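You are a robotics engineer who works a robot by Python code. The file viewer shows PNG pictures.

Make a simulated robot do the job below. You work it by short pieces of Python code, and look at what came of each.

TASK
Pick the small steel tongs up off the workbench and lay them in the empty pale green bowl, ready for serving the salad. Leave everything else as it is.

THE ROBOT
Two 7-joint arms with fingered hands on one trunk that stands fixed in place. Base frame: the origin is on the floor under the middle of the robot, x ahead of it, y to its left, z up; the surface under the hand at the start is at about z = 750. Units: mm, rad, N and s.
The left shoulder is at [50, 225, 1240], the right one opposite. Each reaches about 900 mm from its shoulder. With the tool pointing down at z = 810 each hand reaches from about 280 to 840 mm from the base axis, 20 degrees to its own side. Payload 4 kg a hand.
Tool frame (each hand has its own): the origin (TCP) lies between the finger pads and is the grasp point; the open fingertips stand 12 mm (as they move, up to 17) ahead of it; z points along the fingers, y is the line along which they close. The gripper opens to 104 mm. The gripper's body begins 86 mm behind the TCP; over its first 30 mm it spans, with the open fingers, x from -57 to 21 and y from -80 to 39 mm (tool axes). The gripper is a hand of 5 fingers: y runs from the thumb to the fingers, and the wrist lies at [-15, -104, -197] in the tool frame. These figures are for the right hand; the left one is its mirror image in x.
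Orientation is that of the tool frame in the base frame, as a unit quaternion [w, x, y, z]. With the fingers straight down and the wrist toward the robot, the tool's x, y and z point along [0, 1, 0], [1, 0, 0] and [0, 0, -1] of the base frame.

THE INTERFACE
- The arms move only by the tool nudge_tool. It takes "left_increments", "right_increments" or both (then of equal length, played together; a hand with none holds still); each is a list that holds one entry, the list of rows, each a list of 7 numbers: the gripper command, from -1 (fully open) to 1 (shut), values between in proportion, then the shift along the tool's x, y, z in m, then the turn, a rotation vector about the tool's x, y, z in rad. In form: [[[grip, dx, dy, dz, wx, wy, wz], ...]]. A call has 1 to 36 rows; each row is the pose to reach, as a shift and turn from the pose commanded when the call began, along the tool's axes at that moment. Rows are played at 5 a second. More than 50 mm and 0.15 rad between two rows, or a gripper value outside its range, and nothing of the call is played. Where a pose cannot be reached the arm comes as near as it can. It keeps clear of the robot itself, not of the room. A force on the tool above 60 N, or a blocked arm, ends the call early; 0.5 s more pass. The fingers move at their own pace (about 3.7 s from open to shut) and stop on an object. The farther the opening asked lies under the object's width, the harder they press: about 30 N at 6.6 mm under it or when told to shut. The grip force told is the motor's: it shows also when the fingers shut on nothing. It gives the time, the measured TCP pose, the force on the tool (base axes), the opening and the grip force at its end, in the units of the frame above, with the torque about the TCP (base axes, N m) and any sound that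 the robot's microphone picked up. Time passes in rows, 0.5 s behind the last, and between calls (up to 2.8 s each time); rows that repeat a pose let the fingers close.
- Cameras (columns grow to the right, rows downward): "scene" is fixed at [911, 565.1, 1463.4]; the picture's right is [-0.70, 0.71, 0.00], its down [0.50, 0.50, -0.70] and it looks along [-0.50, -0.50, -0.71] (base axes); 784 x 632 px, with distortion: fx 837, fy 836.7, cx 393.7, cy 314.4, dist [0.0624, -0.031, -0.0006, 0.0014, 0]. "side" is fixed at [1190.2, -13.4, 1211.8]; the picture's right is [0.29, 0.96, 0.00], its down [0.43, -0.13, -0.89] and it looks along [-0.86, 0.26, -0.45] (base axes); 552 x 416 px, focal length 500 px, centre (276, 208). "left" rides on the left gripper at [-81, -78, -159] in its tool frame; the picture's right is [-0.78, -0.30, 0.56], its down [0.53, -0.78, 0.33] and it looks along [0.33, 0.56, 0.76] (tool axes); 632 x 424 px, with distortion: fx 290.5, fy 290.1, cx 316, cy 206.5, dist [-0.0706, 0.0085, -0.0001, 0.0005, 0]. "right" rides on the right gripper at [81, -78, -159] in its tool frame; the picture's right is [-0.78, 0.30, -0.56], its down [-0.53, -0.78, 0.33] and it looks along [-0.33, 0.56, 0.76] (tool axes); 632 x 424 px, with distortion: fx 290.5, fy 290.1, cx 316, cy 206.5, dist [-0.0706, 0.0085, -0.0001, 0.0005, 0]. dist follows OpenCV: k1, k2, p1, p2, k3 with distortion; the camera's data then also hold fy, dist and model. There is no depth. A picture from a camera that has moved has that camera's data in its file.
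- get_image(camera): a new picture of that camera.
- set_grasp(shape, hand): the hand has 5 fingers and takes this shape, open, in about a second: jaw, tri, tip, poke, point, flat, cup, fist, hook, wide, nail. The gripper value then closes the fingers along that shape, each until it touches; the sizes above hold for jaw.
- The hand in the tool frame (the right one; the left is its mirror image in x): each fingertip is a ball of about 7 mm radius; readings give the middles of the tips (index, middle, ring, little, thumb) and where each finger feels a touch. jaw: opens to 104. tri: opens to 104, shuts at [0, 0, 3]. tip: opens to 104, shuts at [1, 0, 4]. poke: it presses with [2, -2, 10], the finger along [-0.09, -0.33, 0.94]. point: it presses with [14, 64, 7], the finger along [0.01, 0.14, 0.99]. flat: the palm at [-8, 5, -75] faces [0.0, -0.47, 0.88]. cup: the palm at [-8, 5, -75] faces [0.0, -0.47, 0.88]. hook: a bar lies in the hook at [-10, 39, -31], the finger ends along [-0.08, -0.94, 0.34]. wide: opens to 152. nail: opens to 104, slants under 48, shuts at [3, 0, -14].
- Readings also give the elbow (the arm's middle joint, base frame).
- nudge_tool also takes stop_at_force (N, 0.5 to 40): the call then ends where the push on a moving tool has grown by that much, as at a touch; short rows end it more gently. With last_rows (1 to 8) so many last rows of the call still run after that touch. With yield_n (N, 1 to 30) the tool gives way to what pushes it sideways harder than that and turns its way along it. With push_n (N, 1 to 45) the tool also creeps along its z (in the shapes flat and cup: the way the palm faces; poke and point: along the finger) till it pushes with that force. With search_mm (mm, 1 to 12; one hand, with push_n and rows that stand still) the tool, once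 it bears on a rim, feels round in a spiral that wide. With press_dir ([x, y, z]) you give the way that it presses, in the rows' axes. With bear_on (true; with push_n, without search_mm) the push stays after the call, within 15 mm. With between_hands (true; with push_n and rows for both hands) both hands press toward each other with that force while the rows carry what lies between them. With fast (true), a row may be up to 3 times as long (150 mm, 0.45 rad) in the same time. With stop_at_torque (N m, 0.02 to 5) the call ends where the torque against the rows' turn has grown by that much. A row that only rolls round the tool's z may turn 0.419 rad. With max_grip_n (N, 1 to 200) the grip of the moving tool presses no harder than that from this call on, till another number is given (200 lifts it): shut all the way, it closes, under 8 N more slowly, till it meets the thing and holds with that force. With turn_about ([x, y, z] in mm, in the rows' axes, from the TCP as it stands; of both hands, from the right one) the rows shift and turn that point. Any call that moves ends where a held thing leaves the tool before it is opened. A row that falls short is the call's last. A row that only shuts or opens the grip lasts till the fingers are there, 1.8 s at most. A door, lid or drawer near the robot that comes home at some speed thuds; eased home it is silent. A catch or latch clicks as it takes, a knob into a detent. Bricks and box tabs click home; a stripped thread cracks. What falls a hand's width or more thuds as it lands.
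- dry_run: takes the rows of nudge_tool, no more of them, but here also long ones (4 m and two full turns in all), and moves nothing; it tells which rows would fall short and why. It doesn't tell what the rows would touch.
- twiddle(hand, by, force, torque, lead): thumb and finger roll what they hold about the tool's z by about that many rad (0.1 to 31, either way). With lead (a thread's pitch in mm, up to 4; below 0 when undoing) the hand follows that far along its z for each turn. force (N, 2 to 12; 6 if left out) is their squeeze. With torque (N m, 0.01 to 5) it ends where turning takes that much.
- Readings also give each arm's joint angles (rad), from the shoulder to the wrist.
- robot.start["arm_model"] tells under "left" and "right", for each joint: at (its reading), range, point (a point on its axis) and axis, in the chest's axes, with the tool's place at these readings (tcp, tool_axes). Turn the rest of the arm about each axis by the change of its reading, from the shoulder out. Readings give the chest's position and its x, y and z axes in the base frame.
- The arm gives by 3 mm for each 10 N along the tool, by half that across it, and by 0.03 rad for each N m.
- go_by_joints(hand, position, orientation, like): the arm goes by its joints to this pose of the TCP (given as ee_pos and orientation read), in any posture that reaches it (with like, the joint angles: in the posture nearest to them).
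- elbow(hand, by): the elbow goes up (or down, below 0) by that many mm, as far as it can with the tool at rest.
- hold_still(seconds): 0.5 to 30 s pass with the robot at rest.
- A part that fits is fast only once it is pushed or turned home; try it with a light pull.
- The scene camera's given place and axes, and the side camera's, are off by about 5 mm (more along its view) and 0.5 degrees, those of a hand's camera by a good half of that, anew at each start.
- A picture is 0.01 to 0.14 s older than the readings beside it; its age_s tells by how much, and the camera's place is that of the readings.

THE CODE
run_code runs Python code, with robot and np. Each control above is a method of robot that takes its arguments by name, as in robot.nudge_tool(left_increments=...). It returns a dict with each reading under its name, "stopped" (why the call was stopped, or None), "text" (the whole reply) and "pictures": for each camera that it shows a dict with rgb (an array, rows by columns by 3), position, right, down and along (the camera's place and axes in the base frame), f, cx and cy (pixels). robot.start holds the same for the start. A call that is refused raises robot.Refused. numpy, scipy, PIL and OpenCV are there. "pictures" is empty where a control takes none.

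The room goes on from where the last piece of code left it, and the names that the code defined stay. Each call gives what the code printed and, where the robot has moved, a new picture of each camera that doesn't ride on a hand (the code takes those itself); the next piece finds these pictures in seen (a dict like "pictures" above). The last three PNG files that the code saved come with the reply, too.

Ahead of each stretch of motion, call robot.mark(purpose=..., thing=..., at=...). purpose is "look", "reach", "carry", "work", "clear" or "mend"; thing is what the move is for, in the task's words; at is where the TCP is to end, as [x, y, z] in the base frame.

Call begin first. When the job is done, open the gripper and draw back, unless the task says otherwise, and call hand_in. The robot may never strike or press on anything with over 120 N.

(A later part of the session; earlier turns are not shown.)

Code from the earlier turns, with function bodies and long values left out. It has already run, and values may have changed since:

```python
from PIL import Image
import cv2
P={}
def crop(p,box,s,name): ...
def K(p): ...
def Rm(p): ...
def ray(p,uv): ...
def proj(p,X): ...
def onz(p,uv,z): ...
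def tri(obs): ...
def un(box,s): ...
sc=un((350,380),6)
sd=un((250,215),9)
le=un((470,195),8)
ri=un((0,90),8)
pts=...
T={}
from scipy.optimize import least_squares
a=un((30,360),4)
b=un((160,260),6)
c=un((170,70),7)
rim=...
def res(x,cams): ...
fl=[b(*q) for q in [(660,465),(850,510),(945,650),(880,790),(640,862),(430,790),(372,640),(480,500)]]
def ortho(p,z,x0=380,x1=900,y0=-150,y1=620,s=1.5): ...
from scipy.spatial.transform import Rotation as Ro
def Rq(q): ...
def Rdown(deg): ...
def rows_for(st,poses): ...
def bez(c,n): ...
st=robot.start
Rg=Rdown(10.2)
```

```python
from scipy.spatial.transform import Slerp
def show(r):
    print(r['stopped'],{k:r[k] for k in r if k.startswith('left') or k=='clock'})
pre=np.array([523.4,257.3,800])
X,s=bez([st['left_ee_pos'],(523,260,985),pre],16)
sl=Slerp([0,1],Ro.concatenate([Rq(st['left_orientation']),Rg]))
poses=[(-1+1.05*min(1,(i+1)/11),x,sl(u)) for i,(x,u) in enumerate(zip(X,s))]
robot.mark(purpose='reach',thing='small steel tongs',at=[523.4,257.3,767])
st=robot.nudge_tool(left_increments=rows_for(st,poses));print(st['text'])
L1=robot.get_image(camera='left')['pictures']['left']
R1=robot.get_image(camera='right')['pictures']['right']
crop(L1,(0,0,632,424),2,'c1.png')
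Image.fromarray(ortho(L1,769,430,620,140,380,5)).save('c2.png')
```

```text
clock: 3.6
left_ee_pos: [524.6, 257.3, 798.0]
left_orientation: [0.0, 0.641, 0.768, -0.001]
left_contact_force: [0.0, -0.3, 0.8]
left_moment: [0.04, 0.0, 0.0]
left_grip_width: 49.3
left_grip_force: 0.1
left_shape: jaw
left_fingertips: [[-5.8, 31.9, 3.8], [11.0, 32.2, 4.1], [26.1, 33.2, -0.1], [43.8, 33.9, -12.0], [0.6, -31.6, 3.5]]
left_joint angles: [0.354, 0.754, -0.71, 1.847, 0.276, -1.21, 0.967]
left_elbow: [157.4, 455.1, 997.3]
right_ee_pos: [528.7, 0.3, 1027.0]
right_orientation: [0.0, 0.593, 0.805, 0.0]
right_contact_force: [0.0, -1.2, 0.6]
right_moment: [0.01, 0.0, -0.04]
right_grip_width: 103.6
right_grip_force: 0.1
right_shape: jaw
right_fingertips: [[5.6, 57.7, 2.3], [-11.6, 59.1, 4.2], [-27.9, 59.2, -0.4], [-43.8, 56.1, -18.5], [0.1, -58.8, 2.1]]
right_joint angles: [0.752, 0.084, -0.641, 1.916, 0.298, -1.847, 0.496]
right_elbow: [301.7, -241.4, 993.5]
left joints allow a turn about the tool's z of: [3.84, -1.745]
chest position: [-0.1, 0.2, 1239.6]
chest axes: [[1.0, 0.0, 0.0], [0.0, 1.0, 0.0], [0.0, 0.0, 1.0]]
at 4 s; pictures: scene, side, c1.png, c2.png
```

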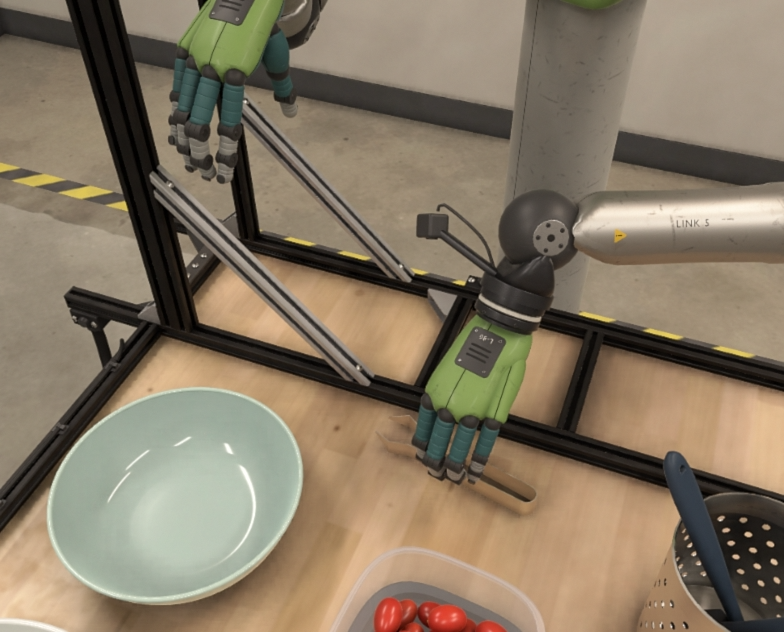

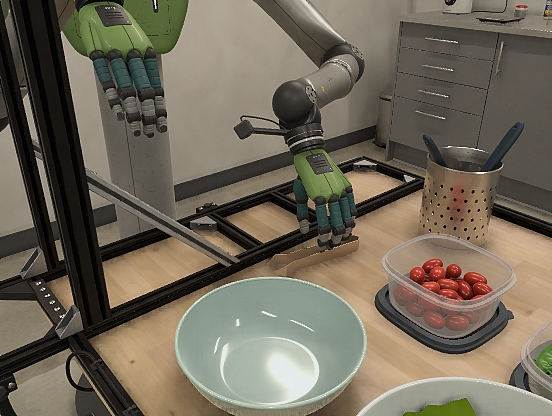

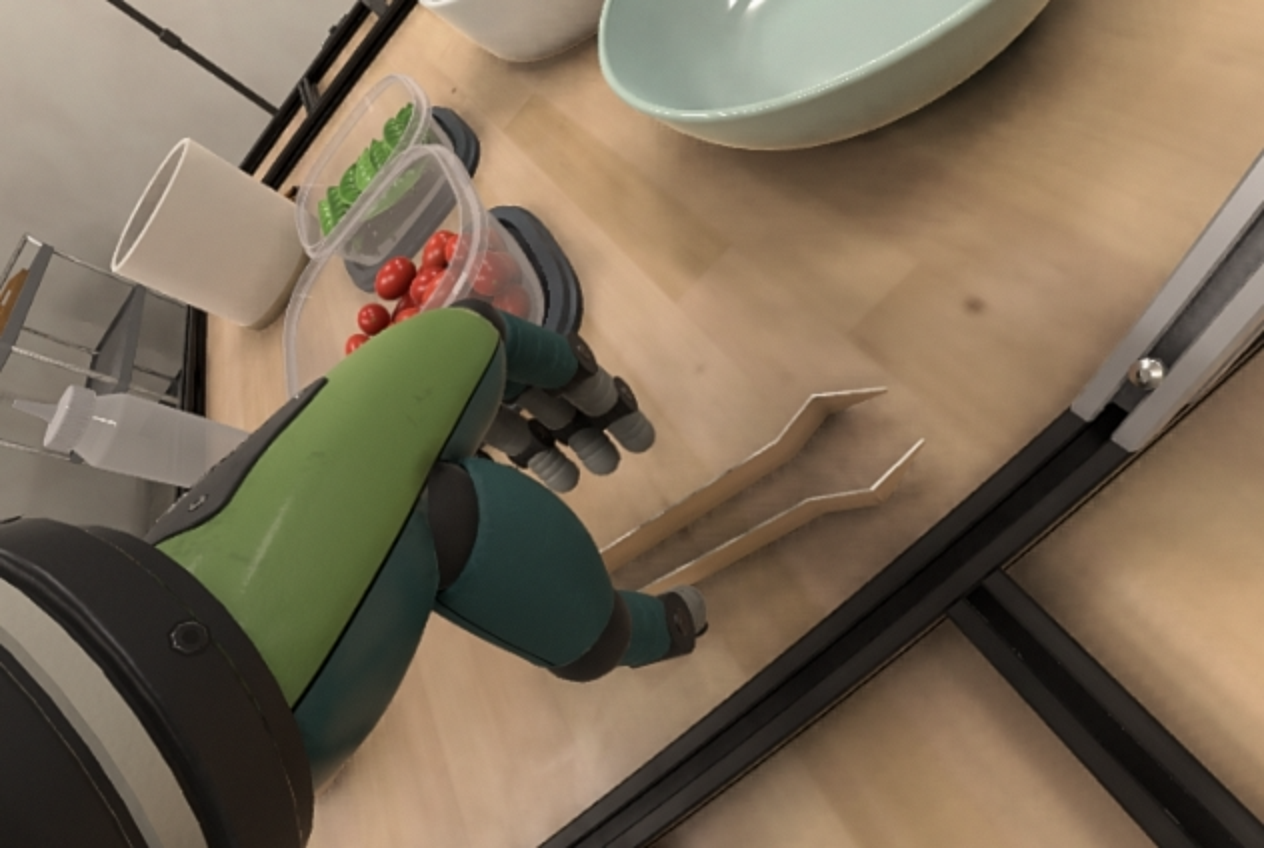

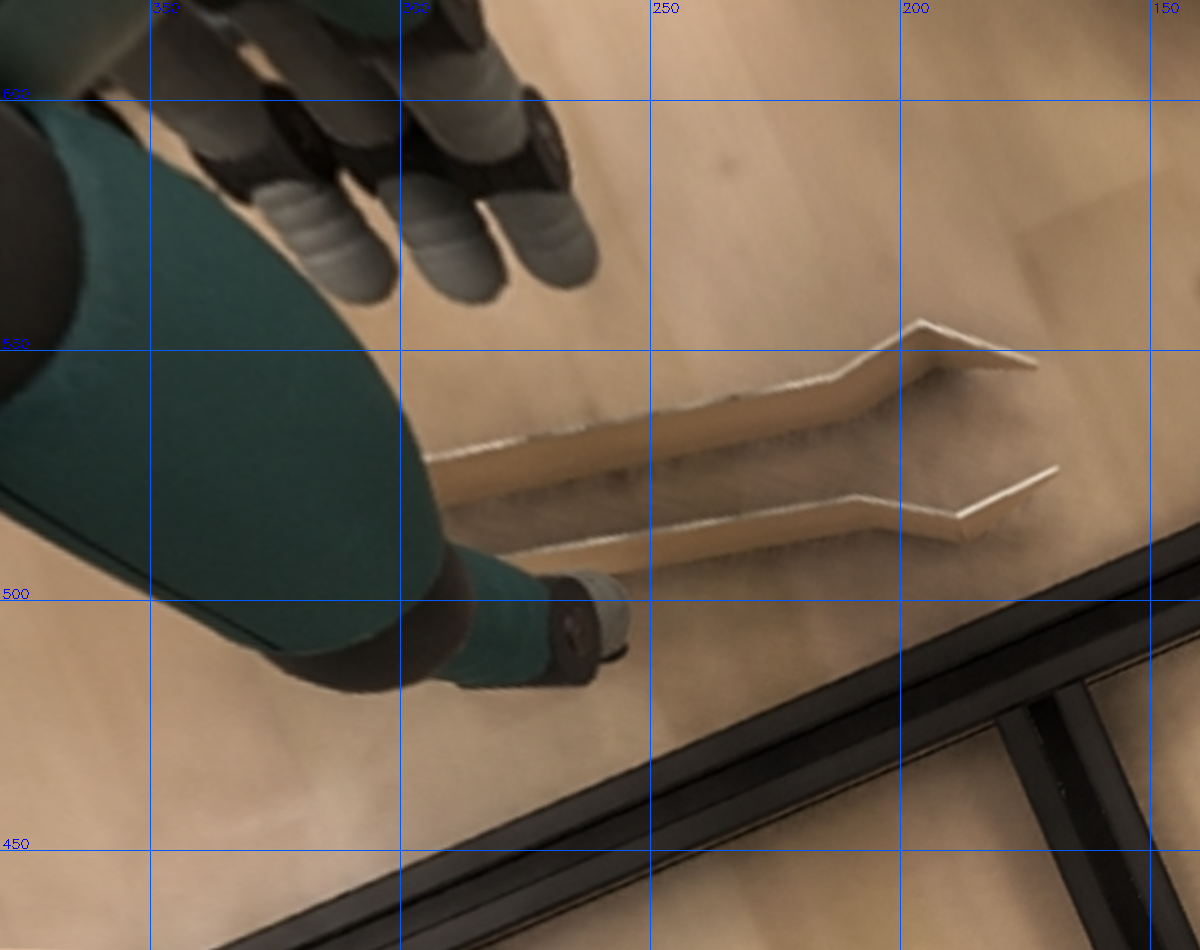

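```python
l1=un((0,0),2)
print(tri([(L1,l1(700,369)),(P['left'],le(592,57)),(P['right'],ri(1005,440))]))
p0=np.array(st['left_ee_pos']);R0=Rq(st['left_orientation'])
g=np.array([524.5,257.3,764.0])
X,s=bez([p0,g],6)
st=robot.nudge_tool(left_increments=rows_for(st,[(0.05,x,R0) for x in X]+[(1,g,R0)]*3),max_grip_n=10)
print(st['text'])
L2=robot.get_image(camera='left')['pictures']['left']
crop(L2,(200,120,560,380),3,'c1.png')
```

```text
(array([600.08270737, 241.57003195, 749.19928923]), [array([ 0.4, -0.3]), array([-0.1,  0.1]), array([-0.2, -0.2])])
clock: 7.3
left_ee_pos: [523.1, 257.4, 764.8]
left_orientation: [0.0, 0.641, 0.768, -0.001]
left_contact_force: [-0.5, -0.3, 0.2]
left_mean force: [-0.11, 0.12, 0.54]
left_moment: [-0.02, -0.01, 0.02]
left_grip_width: 10.5
left_grip_force: 9.5
left_shape: jaw
left_fingertips: [[-5.6, 11.7, 4.4], [11.5, 12.0, 3.1], [26.2, 9.3, 1.1], [43.3, 9.5, -12.3], [-1.0, -12.9, 3.0]]
left_touch: [[-5.8, 6.8, 4.0], [10.0, 6.3, 2.6], [27.5, 4.6, 1.8], -, [0.6, -7.1, 2.7]]
left_joint angles: [0.325, 0.723, -0.724, 1.77, 0.229, -1.133, 0.974]
left_elbow: [151.9, 448.0, 990.3]
right_ee_pos: [528.7, 0.3, 1027.1]
right_orientation: [0.0, 0.593, 0.805, 0.0]
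right_contact_force: [0.2, 0.5, -0.3]
right_mean force: [-0.14, 0.38, 0.22]
right_moment: [-0.01, 0.02, 0.01]
right_grip_width: 103.6
right_grip_force: 0.1
right_shape: jaw
right_fingertips: [[5.6, 57.7, 2.3], [-11.6, 59.1, 4.2], [-27.9, 59.2, -0.4], [-43.8, 56.1, -18.5], [0.1, -58.8, 2.1]]
right_joint angles: [0.752, 0.084, -0.641, 1.916, 0.298, -1.847, 0.496]
right_elbow: [301.7, -241.4, 993.5]
left joints allow a turn about the tool's z of: [3.665, -3.316]
chest position: [-0.1, 0.2, 1239.6]
chest axes: [[1.0, 0.0, 0.0], [0.0, 1.0, 0.0], [0.0, 0.0, 1.0]]
at 7 s; pictures: scene, side, c1.png
```

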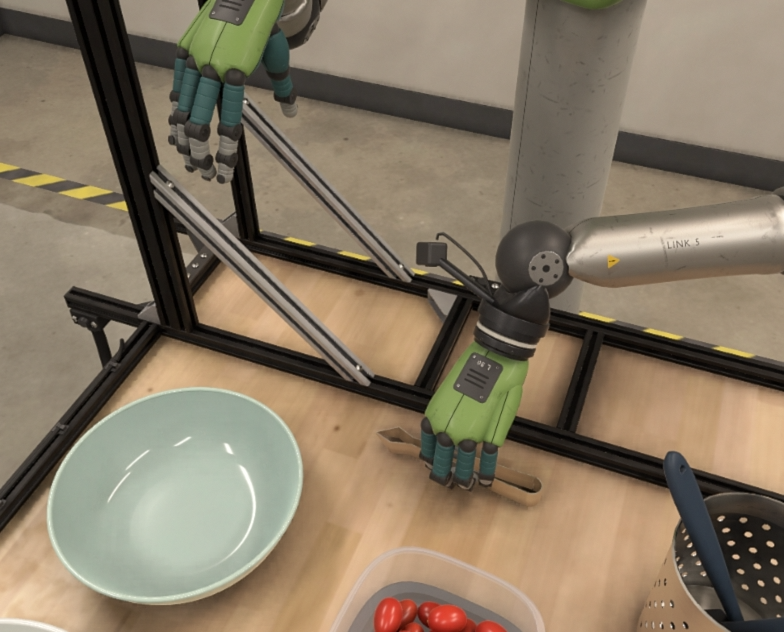

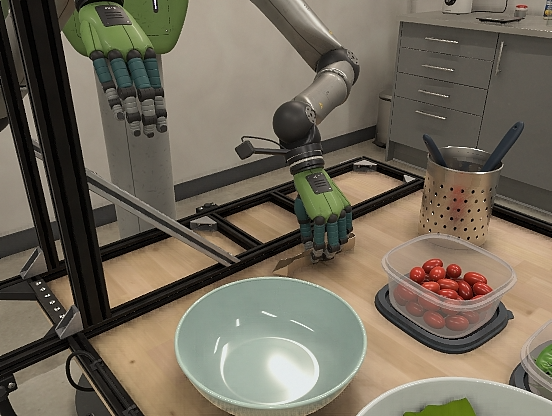

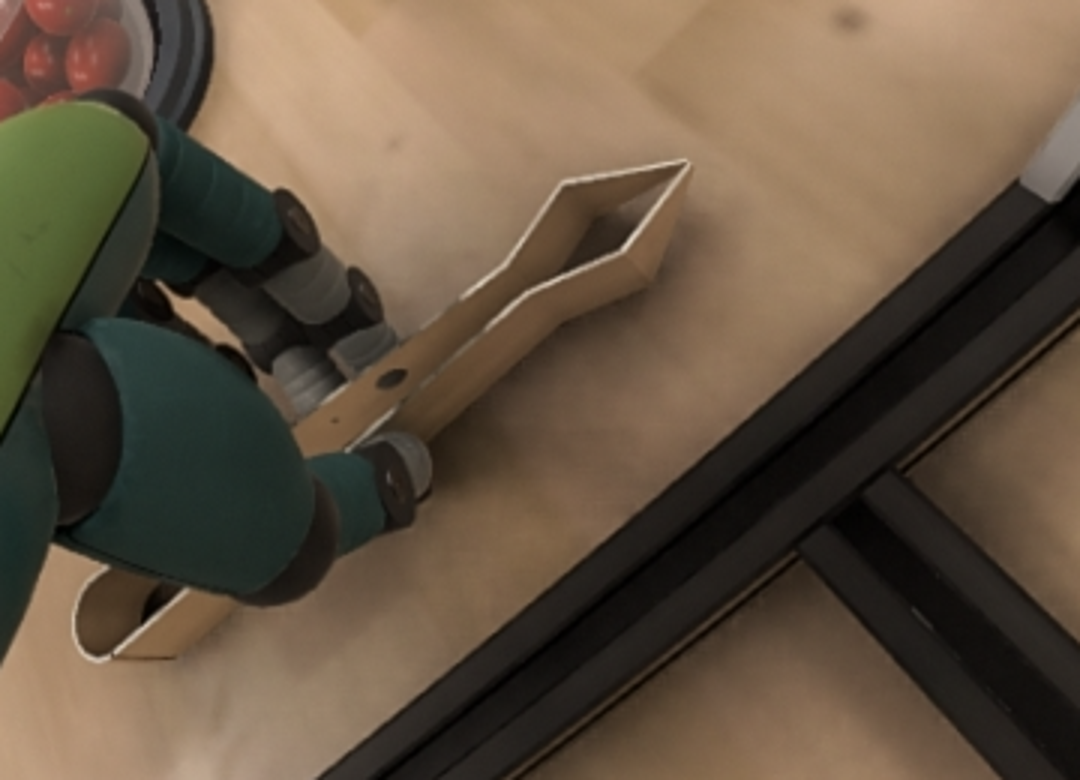

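```python
l2=un((200,120),3)
p0=np.array(st['left_ee_pos']);R0=Rq(st['left_orientation'])
for n,q,z in [('tip',(688,161),761),('farc',(562,184),769),('nearc',(623,251),769),('U',(82,648),769)]:
    w=onz(L2,l2(*q),z);print(n,w.round(1),R0.inv().apply(w-p0).round(1))
print('lower corner',onz(L2,l2(652,283),749.2))
end=np.array([743,112,818.])
X,s=bez([p0,p0+[0,0,130],(600,240,880),(740,150,900),end+[0,0,50],end],22)
for x in X:
    cam=x+R0.apply([-81,-78,-159]);tip=x+[6,-84,-16];U=x+[-6,88,-16]
    print(x.round(),'cam-finger',round(np.linalg.norm(cam-[582,23,1025])),'tip r',round(np.linalg.norm(tip[:2]-[744,115])),'U r',round(np.linalg.norm(U[:2]-[744,115])),U.round())
rows=rows_for(st,[(1,x,R0) for x in X])
print(robot.dry_run(left_increments=rows)['text'])
```

```text
tip [551.5 174.2 761. ] [-86.9  13.    3.9]
farc [554.2 198.  769. ] [-64.   19.9  -4.1]
nearc [534.8 190.9 769. ] [-67.5  -0.4  -4.1]
U [490.6 344.1 769. ] [ 91.1 -16.5  -4.3]
lower corner [534.83303339 190.97111561 749.2       ]
[523. 257. 767.] cam-finger 210 tip r 223 U r 323 [517. 345. 751.]
[523. 257. 773.] cam-finger 207 tip r 223 U r 323 [517. 345. 757.]
[524. 257. 784.] cam-finger 203 tip r 222 U r 323 [518. 345. 768.]
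[525. 257. 797.] cam-finger 196 tip r 220 U r 321 [519. 345. 781.]
[529. 256. 813.] cam-finger 188 tip r 216 U r 318 [523. 344. 797.]
[536. 253. 830.] cam-finger 178 tip r 209 U r 311 [530. 341. 814.]
[548. 249. 846.] cam-finger 164 tip r 196 U r 299 [542. 337. 830.]
[565. 241. 860.] cam-finger 148 tip r 178 U r 283 [559. 329. 844.]
[585. 232. 869.] cam-finger 130 tip r 157 U r 263 [579. 320. 853.]
[606. 221. 875.] cam-finger 112 tip r 134 U r 242 [600. 309. 859.]
[628. 209. 879.] cam-finger 95 tip r 111 U r 219 [622. 297. 863.]
[649. 196. 881.] cam-finger 81 tip r 89 U r 197 [643. 284. 865.]
[670. 182. 881.] cam-finger 72 tip r 70 U r 175 [664. 270. 865.]
[689. 168. 879.] cam-finger 70 tip r 58 U r 154 [683. 256. 863.]
[706. 154. 875.] cam-finger 73 tip r 55 U r 134 [700. 242. 859.]
[721. 141. 869.] cam-finger 81 tip r 61 U r 117 [715. 229. 853.]
[733. 129. 860.] cam-finger 89 tip r 71 U r 103 [727. 217. 844.]
[739. 119. 849.] cam-finger 97 tip r 80 U r 93 [733. 207. 833.]
[742. 114. 836.] cam-finger 102 tip r 85 U r 88 [736. 202. 820.]
[743. 112. 827.] cam-finger 106 tip r 87 U r 86 [737. 200. 811.]
[743. 112. 820.] cam-finger 109 tip r 87 U r 85 [737. 200. 804.]
[743. 112. 818.] cam-finger 110 tip r 87 U r 85 [737. 200. 802.]
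every row is in reach
left fingertips at the last pose, as now bent (base frame): [[756.0, 108.0, 815.0], [753.0, 125.0, 816.0], [747.0, 140.0, 818.0], [745.0, 156.0, 831.0], [731.0, 108.0, 816.0]]
at 7 s; pictures: scene, side
```

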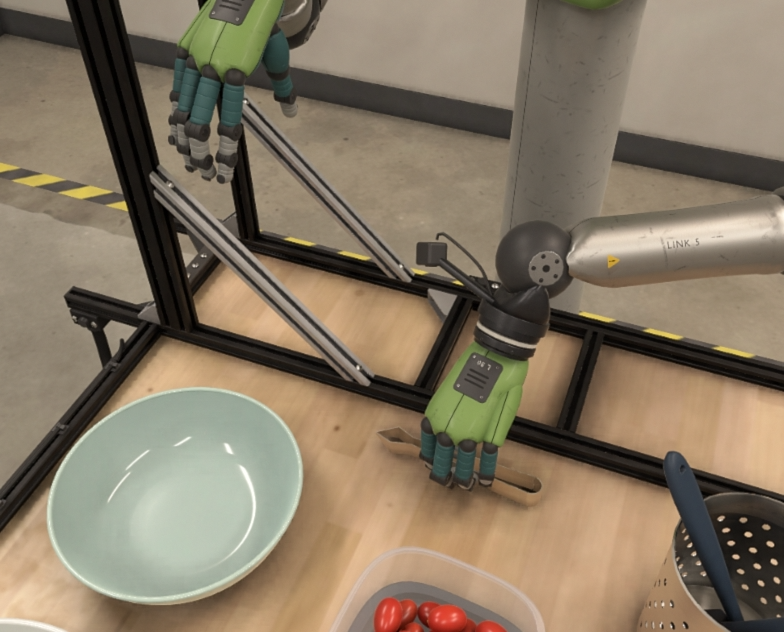

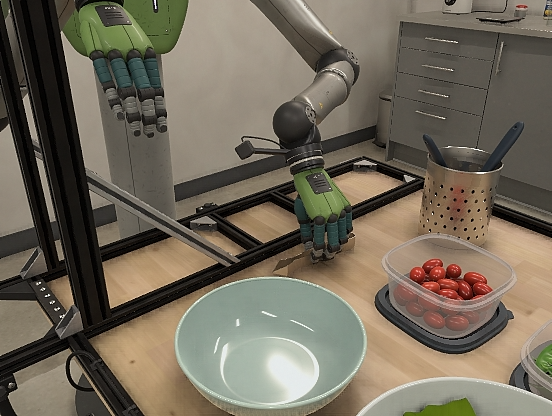

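```python
end=np.array([748,108.5,820.])
X,s=bez([p0,p0+[0,0,130],(600,240,875),(745,148,895),end+[0,0,50],end],22)
robot.mark(purpose='carry',thing='small steel tongs',at=[748,108.5,790])
st=robot.nudge_tool(left_increments=rows_for(st,[(1,x,R0) for x in X]));show(st)
L3=robot.get_image(camera='left')['pictures']['left']
R3=robot.get_image(camera='right')['pictures']['right']
crop(L3,(0,0,632,424),2,'c1.png');crop(R3,(140,50,380,250),5,'c2.png')
```

```text
None {'clock': 12.1, 'left_ee_pos': [748.4, 107.9, 820.6], 'left_orientation': [0.0, 0.641, 0.768, -0.001], 'left_contact_force': [0.1, -0.5, -0.5], 'left_moment': [0.0, 0.02, -0.01], 'left_grip_width': 11.0, 'left_grip_force': 10.4, 'left_shape': 'jaw', 'left_fingertips': [[-5.6, 11.7, 4.4], [11.1, 11.0, 3.6], [28.0, 10.0, 0.6], [43.3, 9.5, -12.3], [0.6, -14.3, 2.6]], 'left_touch': [[-5.7, 6.7, 4.1], [10.4, 5.2, 2.9], [27.2, 4.3, 0.0], None, [0.9, -7.9, 2.5]], 'left_joint angles': [0.958, 0.084, -0.824, 0.77, 0.25, -1.025, 0.778], 'left_elbow': [343.8, 240.9, 1049.2], "left joints allow a turn about the tool's z of": [0.873, -0.524]}
at 12 s; pictures: scene, side, c1.png, c2.png
```

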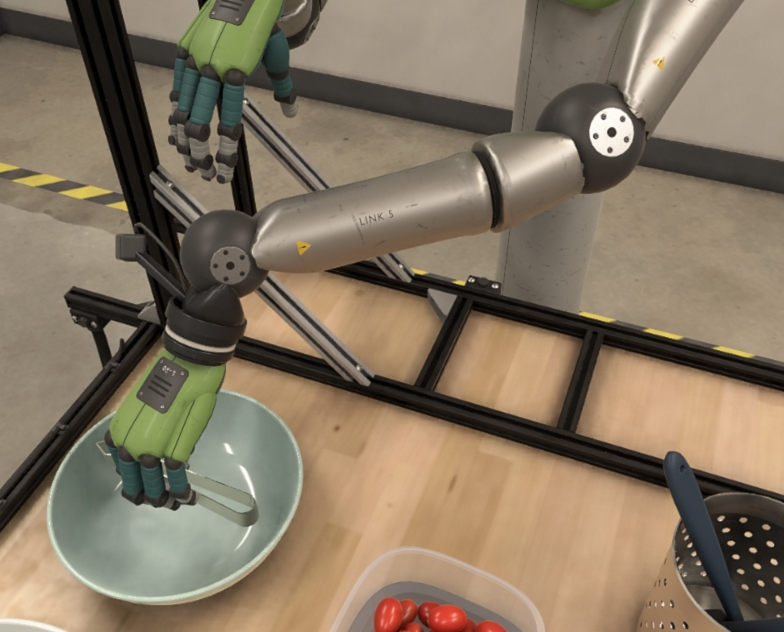

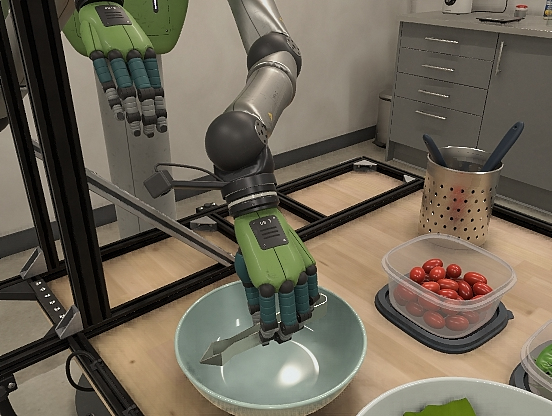

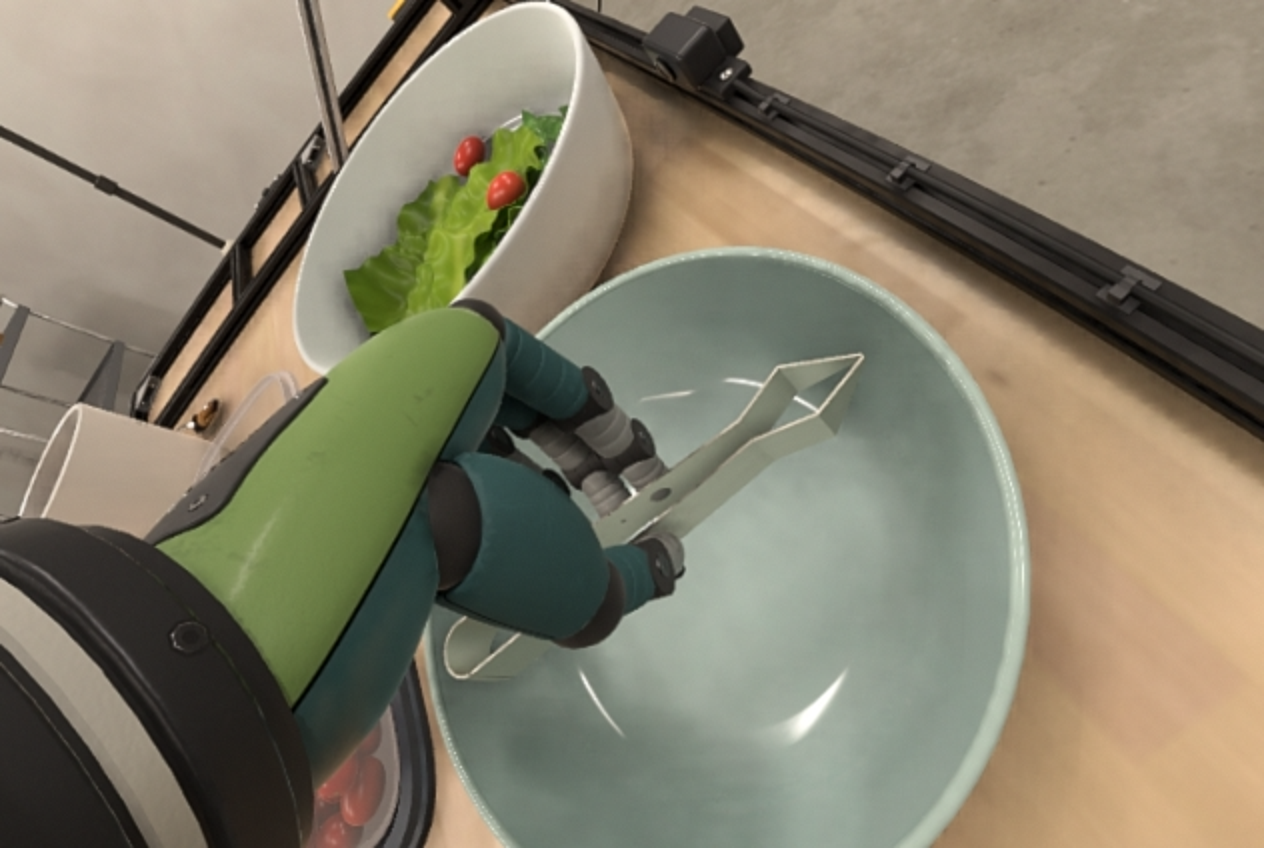

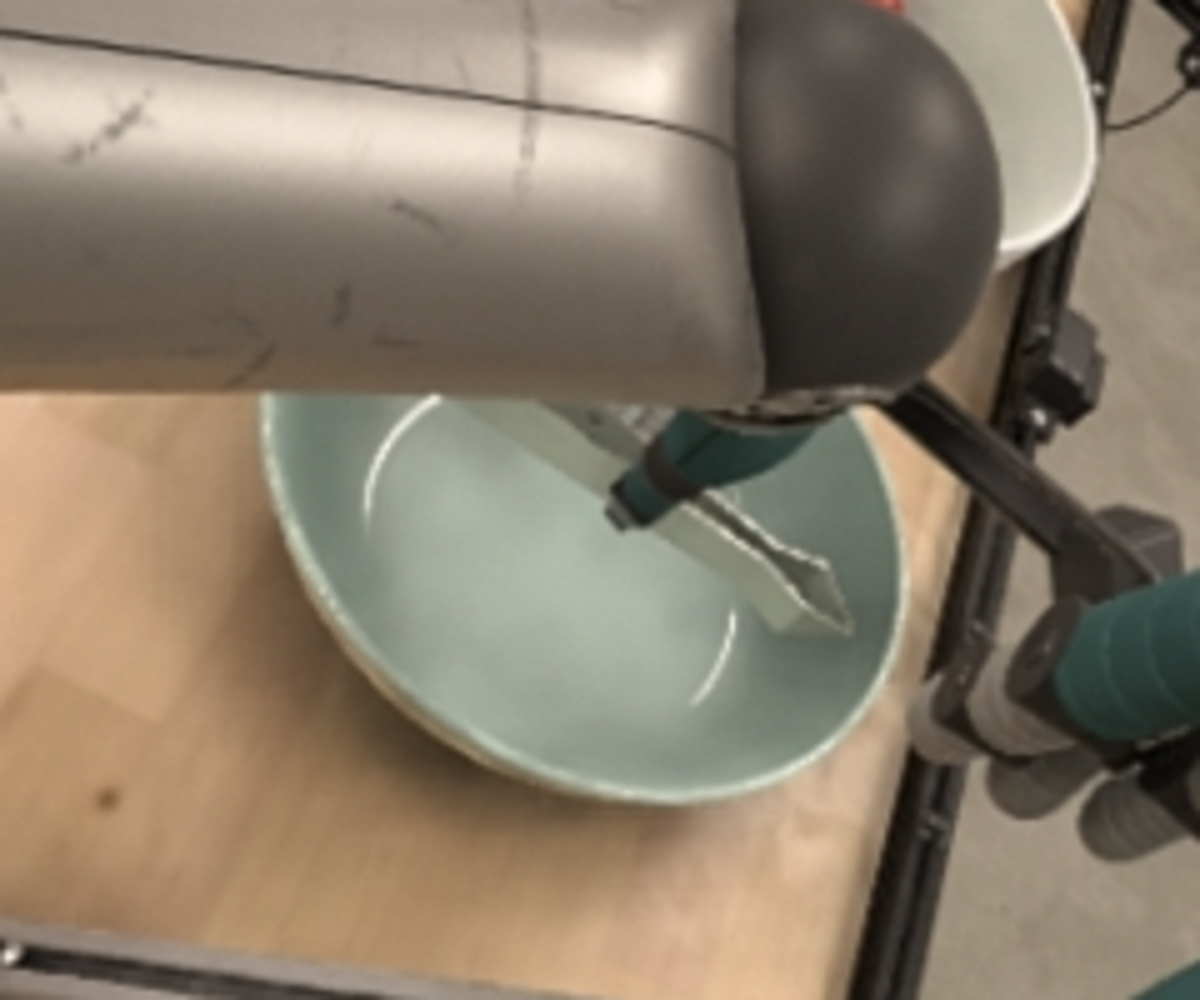

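```python
P['L3']=L3;P['L1']=L1
rim['L3']=[l1(*q) for q in [(560,315),(650,264),(745,247),(850,270),(940,338),(1005,450),(1030,580),(1015,700),(945,835),(500,840),(440,720)]]
for cams in (['L3','right'],['L3','right','side']):
    s=least_squares(res,[720,100,820,115],args=(cams,));print(cams,s.x.round(1),np.abs(s.fun).max())
p0=np.array(st['left_ee_pos']);R0=Rq(st['left_orientation'])
print(robot.dry_run(left_increments=rows_for(st,[(1,p0-[0,0,d],R0) for d in (10,20,30,40,48)]))['text'])
```

```text
['L3', 'right'] [745.7 113.3 813.9 113. ] 2.4436223268141504
['L3', 'right', 'side'] [744.  113.5 816.3 112.5] 3.348243924386324
every row is in reach
left fingertips at the last pose, as now bent (base frame): [[761.0, 105.0, 769.0], [757.0, 121.0, 770.0], [752.0, 138.0, 773.0], [751.0, 152.0, 785.0], [735.0, 106.0, 770.0]]
at 12 s; pictures: scene, side
```

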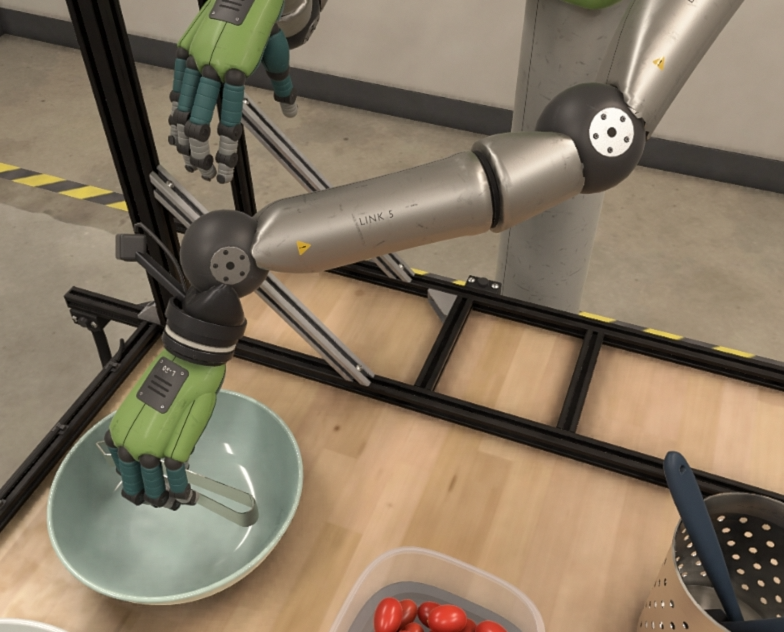

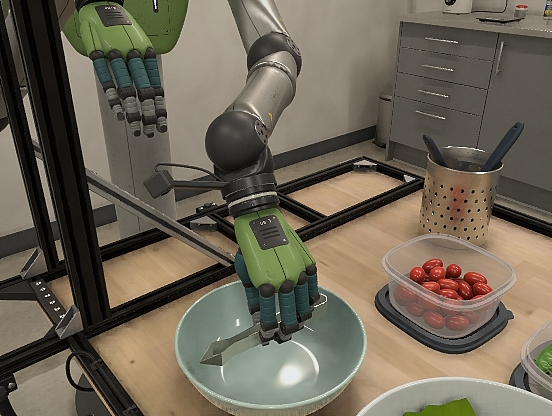

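```python
ds=list(np.arange(4,17,4))+list(np.arange(18.5,45,2.5))
st=robot.nudge_tool(left_increments=rows_for(st,[(1,p0-[0,0,d],R0) for d in ds]),stop_at_force=2.0);show(st)
L4=robot.get_image(camera='left')['pictures']['left']
crop(L4,(0,0,632,424),2,'c1.png')
```

```text
stopped in row 15 (left hand): the force on the tool changed by as much as was asked; the commanded pose now lies on the row's line, as far along as the tool got {'clock': 15.7, 'left_ee_pos': [748.0, 109.3, 781.9], 'left_orientation': [0.0, 0.641, 0.768, -0.001], 'left_contact_force': [-0.1, -0.6, 0.9], 'left_moment': [-0.01, 0.0, 0.0], 'left_grip_width': 9.8, 'left_grip_force': 10.8, 'left_shape': 'jaw', 'left_fingertips': [[-5.9, 10.7, 3.7], [11.1, 11.0, 3.6], [28.0, 10.0, 0.6], [43.3, 9.5, -12.3], [0.6, -14.3, 2.6]], 'left_touch': [[-7.4, 5.9, 4.2], [9.4, 5.4, 3.1], [26.9, 3.5, -0.3], None, [1.1, -9.0, 3.9]], 'left_joint angles': [0.948, 0.04, -0.826, 0.63, 0.227, -0.906, 0.782], 'left_elbow': [342.2, 223.3, 1048.6], "left joints allow a turn about the tool's z of": [0.698, -0.349]}
at 16 s; pictures: scene, side, c1.png
```

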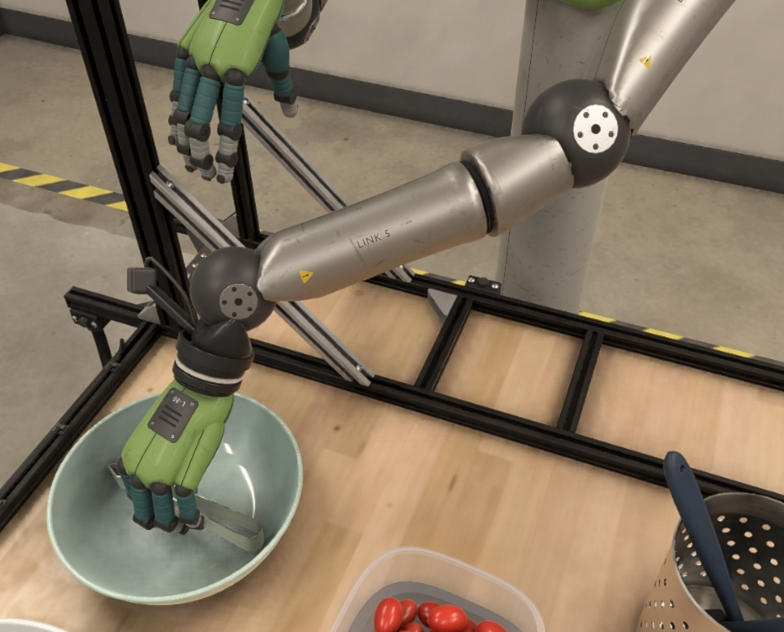

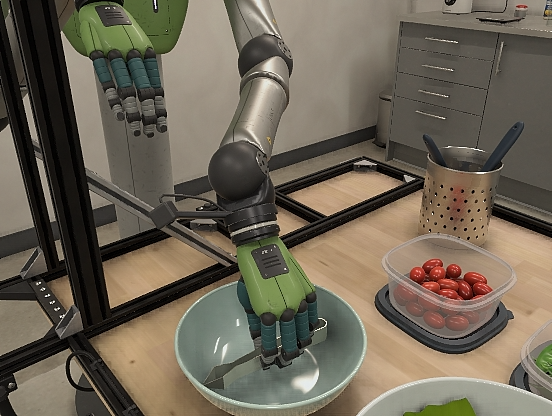

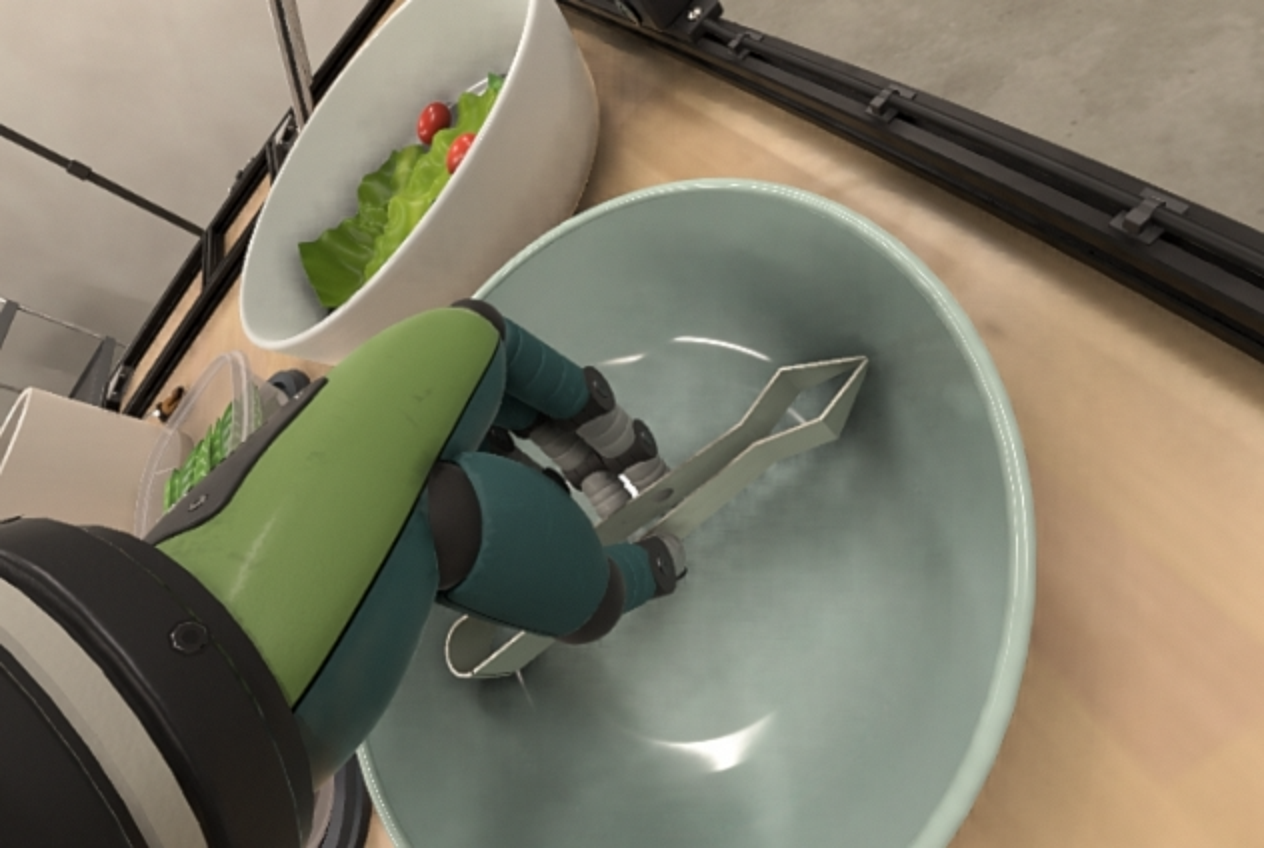

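```python
p0=np.array(st['left_ee_pos']);R0=Rq(st['left_orientation'])
end=np.array([640,260,970.])
X,s=bez([p0,p0+[0,0,110],(735,190,945),end],14)
poses=[(0.1,p0,R0)]*2+[(0.1 if i<4 else max(-1,0.1-0.2*(i-3)),x,R0) for i,x in enumerate(X)]
rows=rows_for(st,poses)
t=robot.dry_run(left_increments=rows)['text'];print(t)
if 'every row is in reach' in t:
    robot.mark(purpose='clear',thing='small steel tongs',at=end.tolist())
    st=robot.nudge_tool(left_increments=rows);print(st['text'])
    F={c:robot.get_image(camera=c)['pictures'][c] for c in ('left','right','scene')}
    crop(F['left'],(0,0,632,424),2,'c1.png');crop(F['right'],(0,0,400,260),3,'c2.png');crop(F['scene'],(30,360,330,632),4,'c3.png')
```

```text
every row is in reach
left fingertips at the last pose, as now bent (base frame): [[652.0, 255.0, 966.0], [649.0, 271.0, 967.0], [644.0, 288.0, 970.0], [642.0, 303.0, 982.0], [626.0, 256.0, 967.0]]
clock: 20.5
left_ee_pos: [639.6, 257.9, 969.6]
left_orientation: [0.0, 0.641, 0.768, -0.001]
left_contact_force: [0.3, 0.6, 0.5]
left_moment: [-0.01, -0.01, -0.01]
left_grip_width: 96.2
left_grip_force: 0.1
left_shape: jaw
left_fingertips: [[-6.2, 57.7, 2.4], [10.1, 59.7, 3.6], [27.9, 59.7, 0.3], [42.9, 57.2, -18.8], [0.2, -60.5, 2.3]]
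left_joint angles: [0.791, 0.597, -0.599, 1.651, 0.487, -1.504, 0.693]
left_elbow: [274.9, 411.1, 1044.7]
right_ee_pos: [528.7, 0.4, 1027.0]
right_orientation: [0.0, 0.593, 0.805, 0.0]
right_contact_force: [-0.3, 0.4, -0.8]
right_moment: [0.0, 0.0, 0.01]
right_grip_width: 103.6
right_grip_force: 0.1
right_shape: jaw
right_fingertips: [[5.6, 57.7, 2.3], [-11.6, 59.1, 4.2], [-27.9, 59.2, -0.4], [-43.8, 56.1, -18.5], [0.1, -58.8, 2.1]]
right_joint angles: [0.752, 0.084, -0.641, 1.916, 0.298, -1.847, 0.496]
right_elbow: [301.7, -241.4, 993.5]
left joints allow a turn about the tool's z of: [2.443, -2.443]
chest position: [-0.1, 0.2, 1239.6]
chest axes: [[1.0, 0.0, 0.0], [0.0, 1.0, 0.0], [0.0, 0.0, 1.0]]
at 21 s; pictures: scene, side, c1.png, c2.png, c3.png
```

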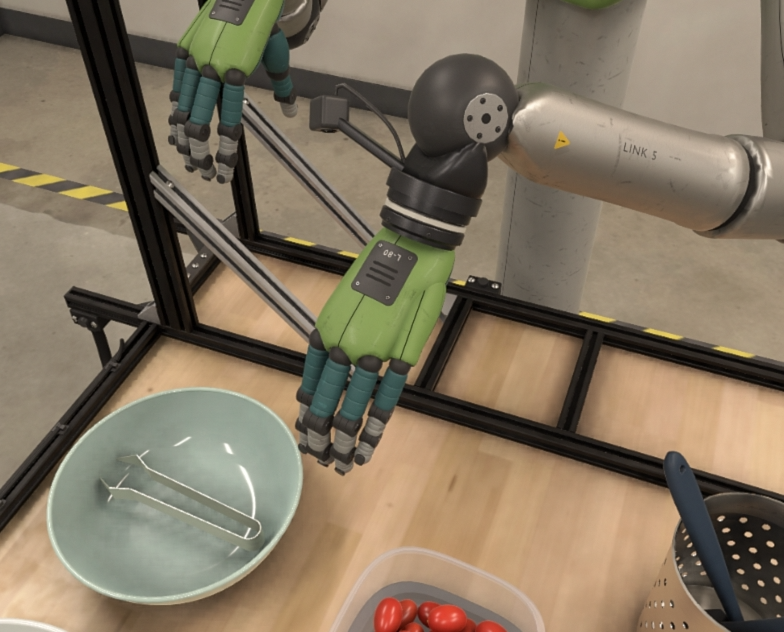

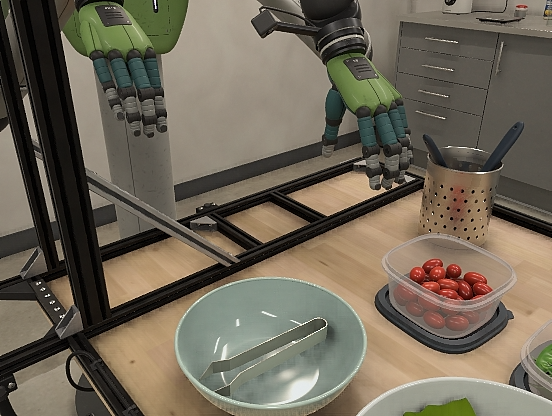

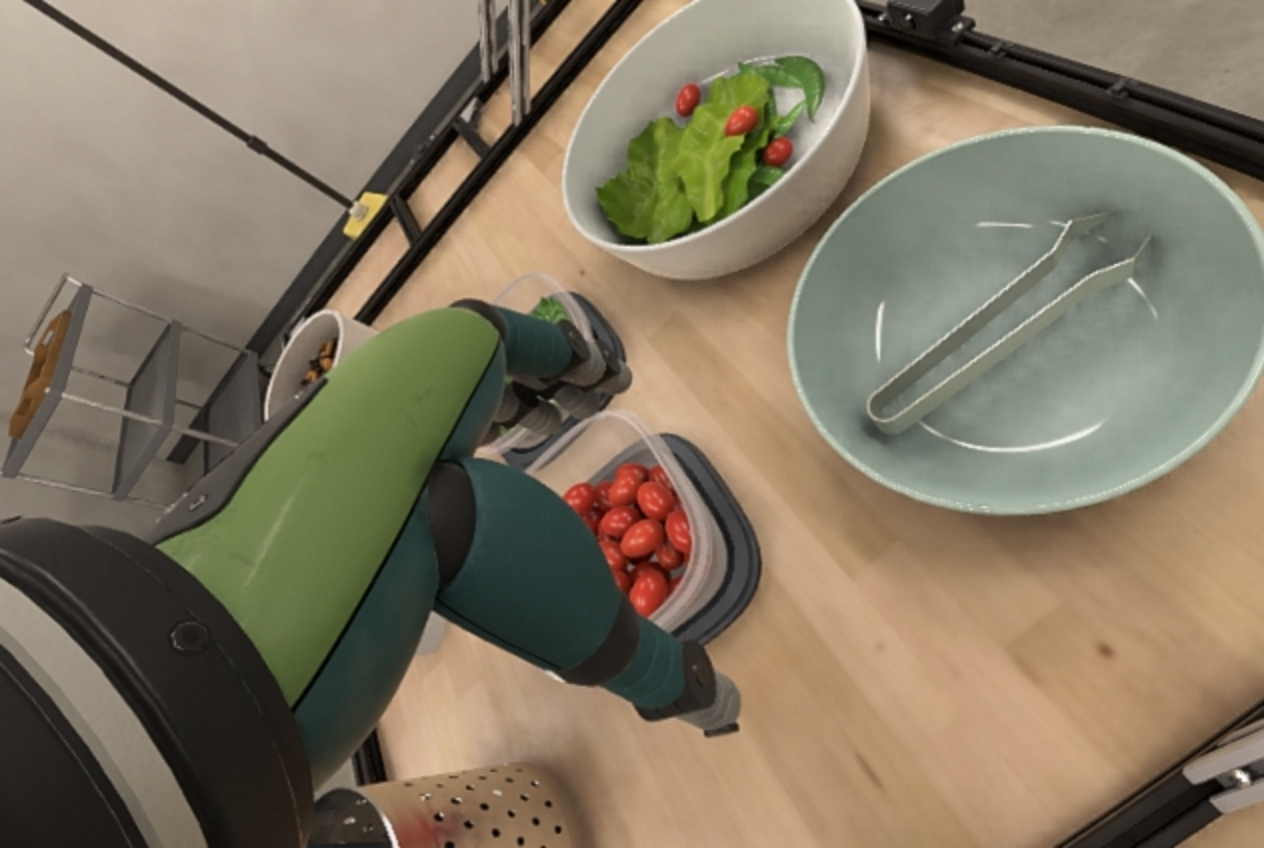

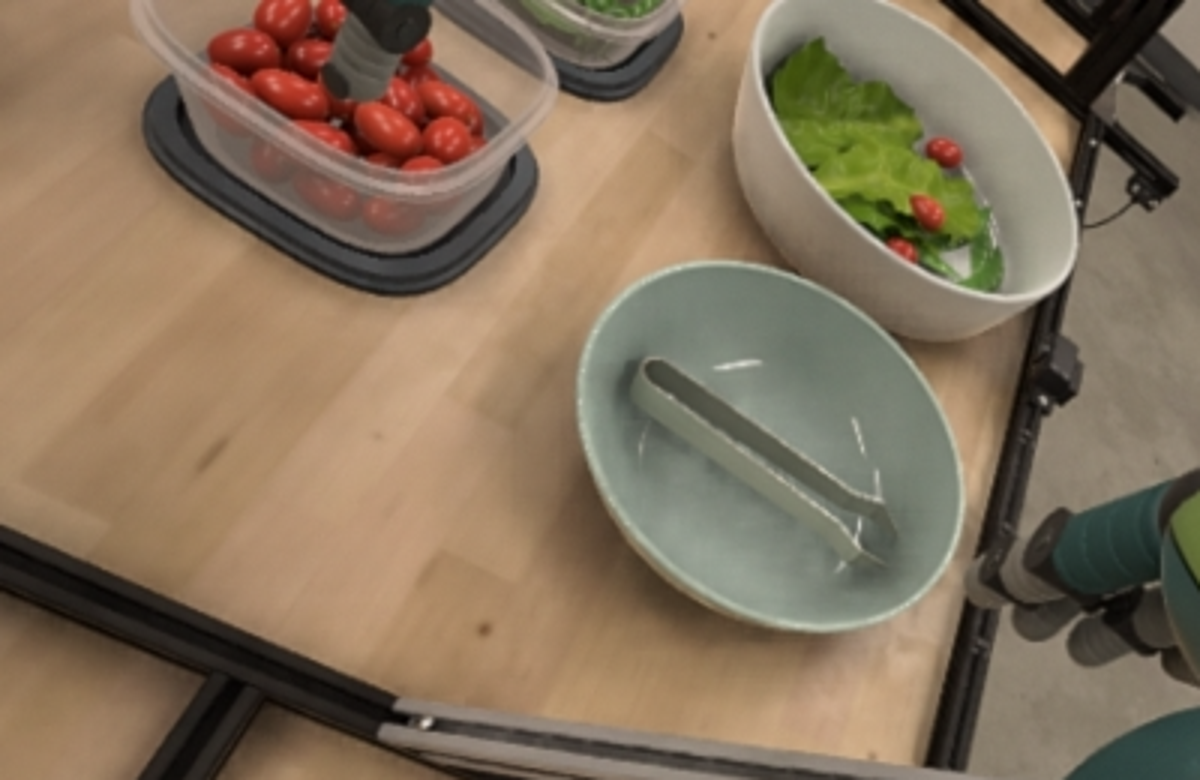

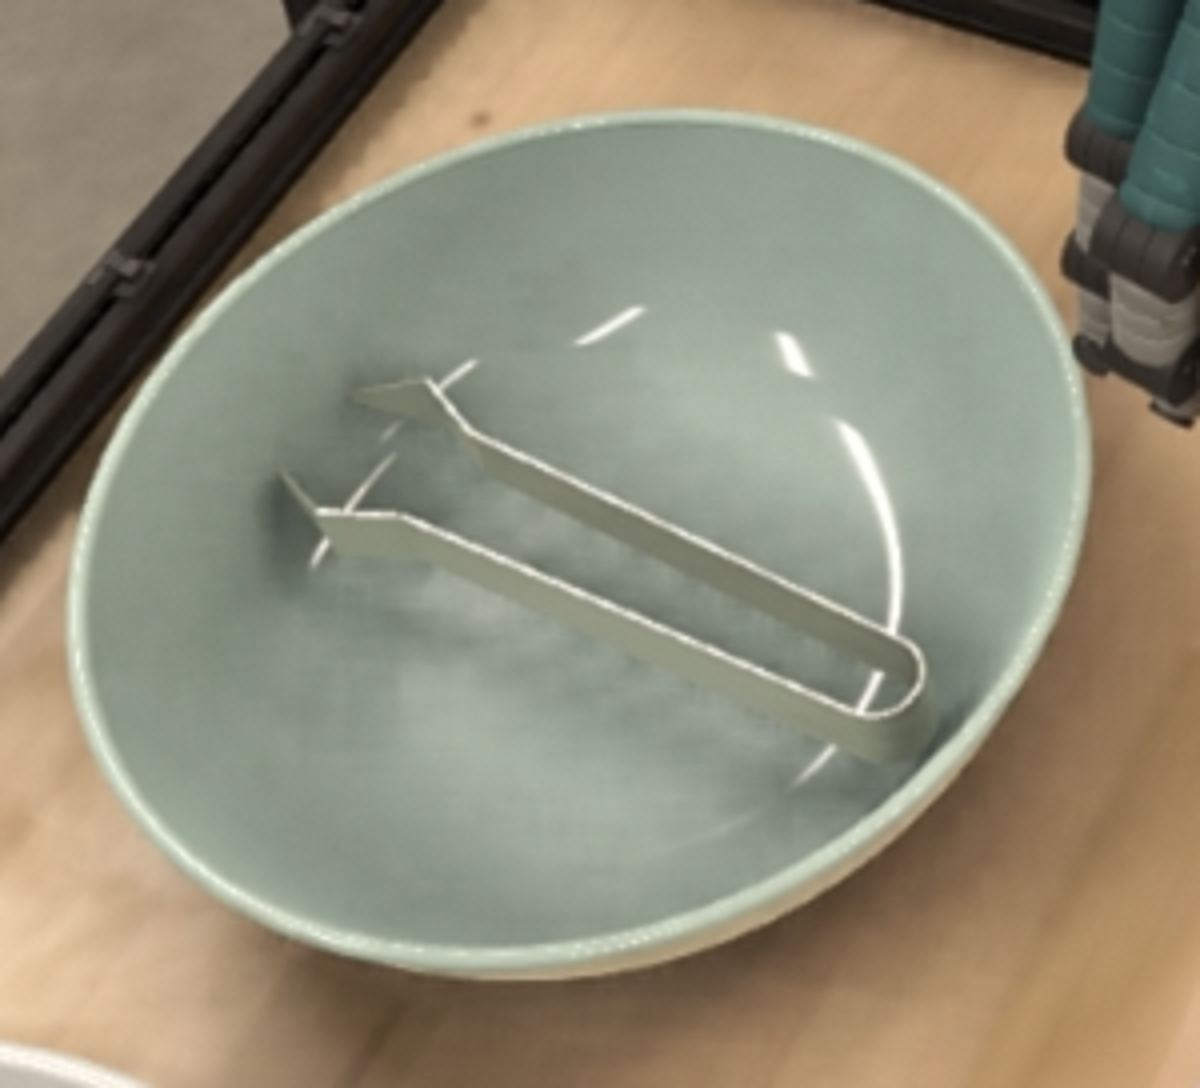

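Request:
hand_in()

```text
Handed in.
```

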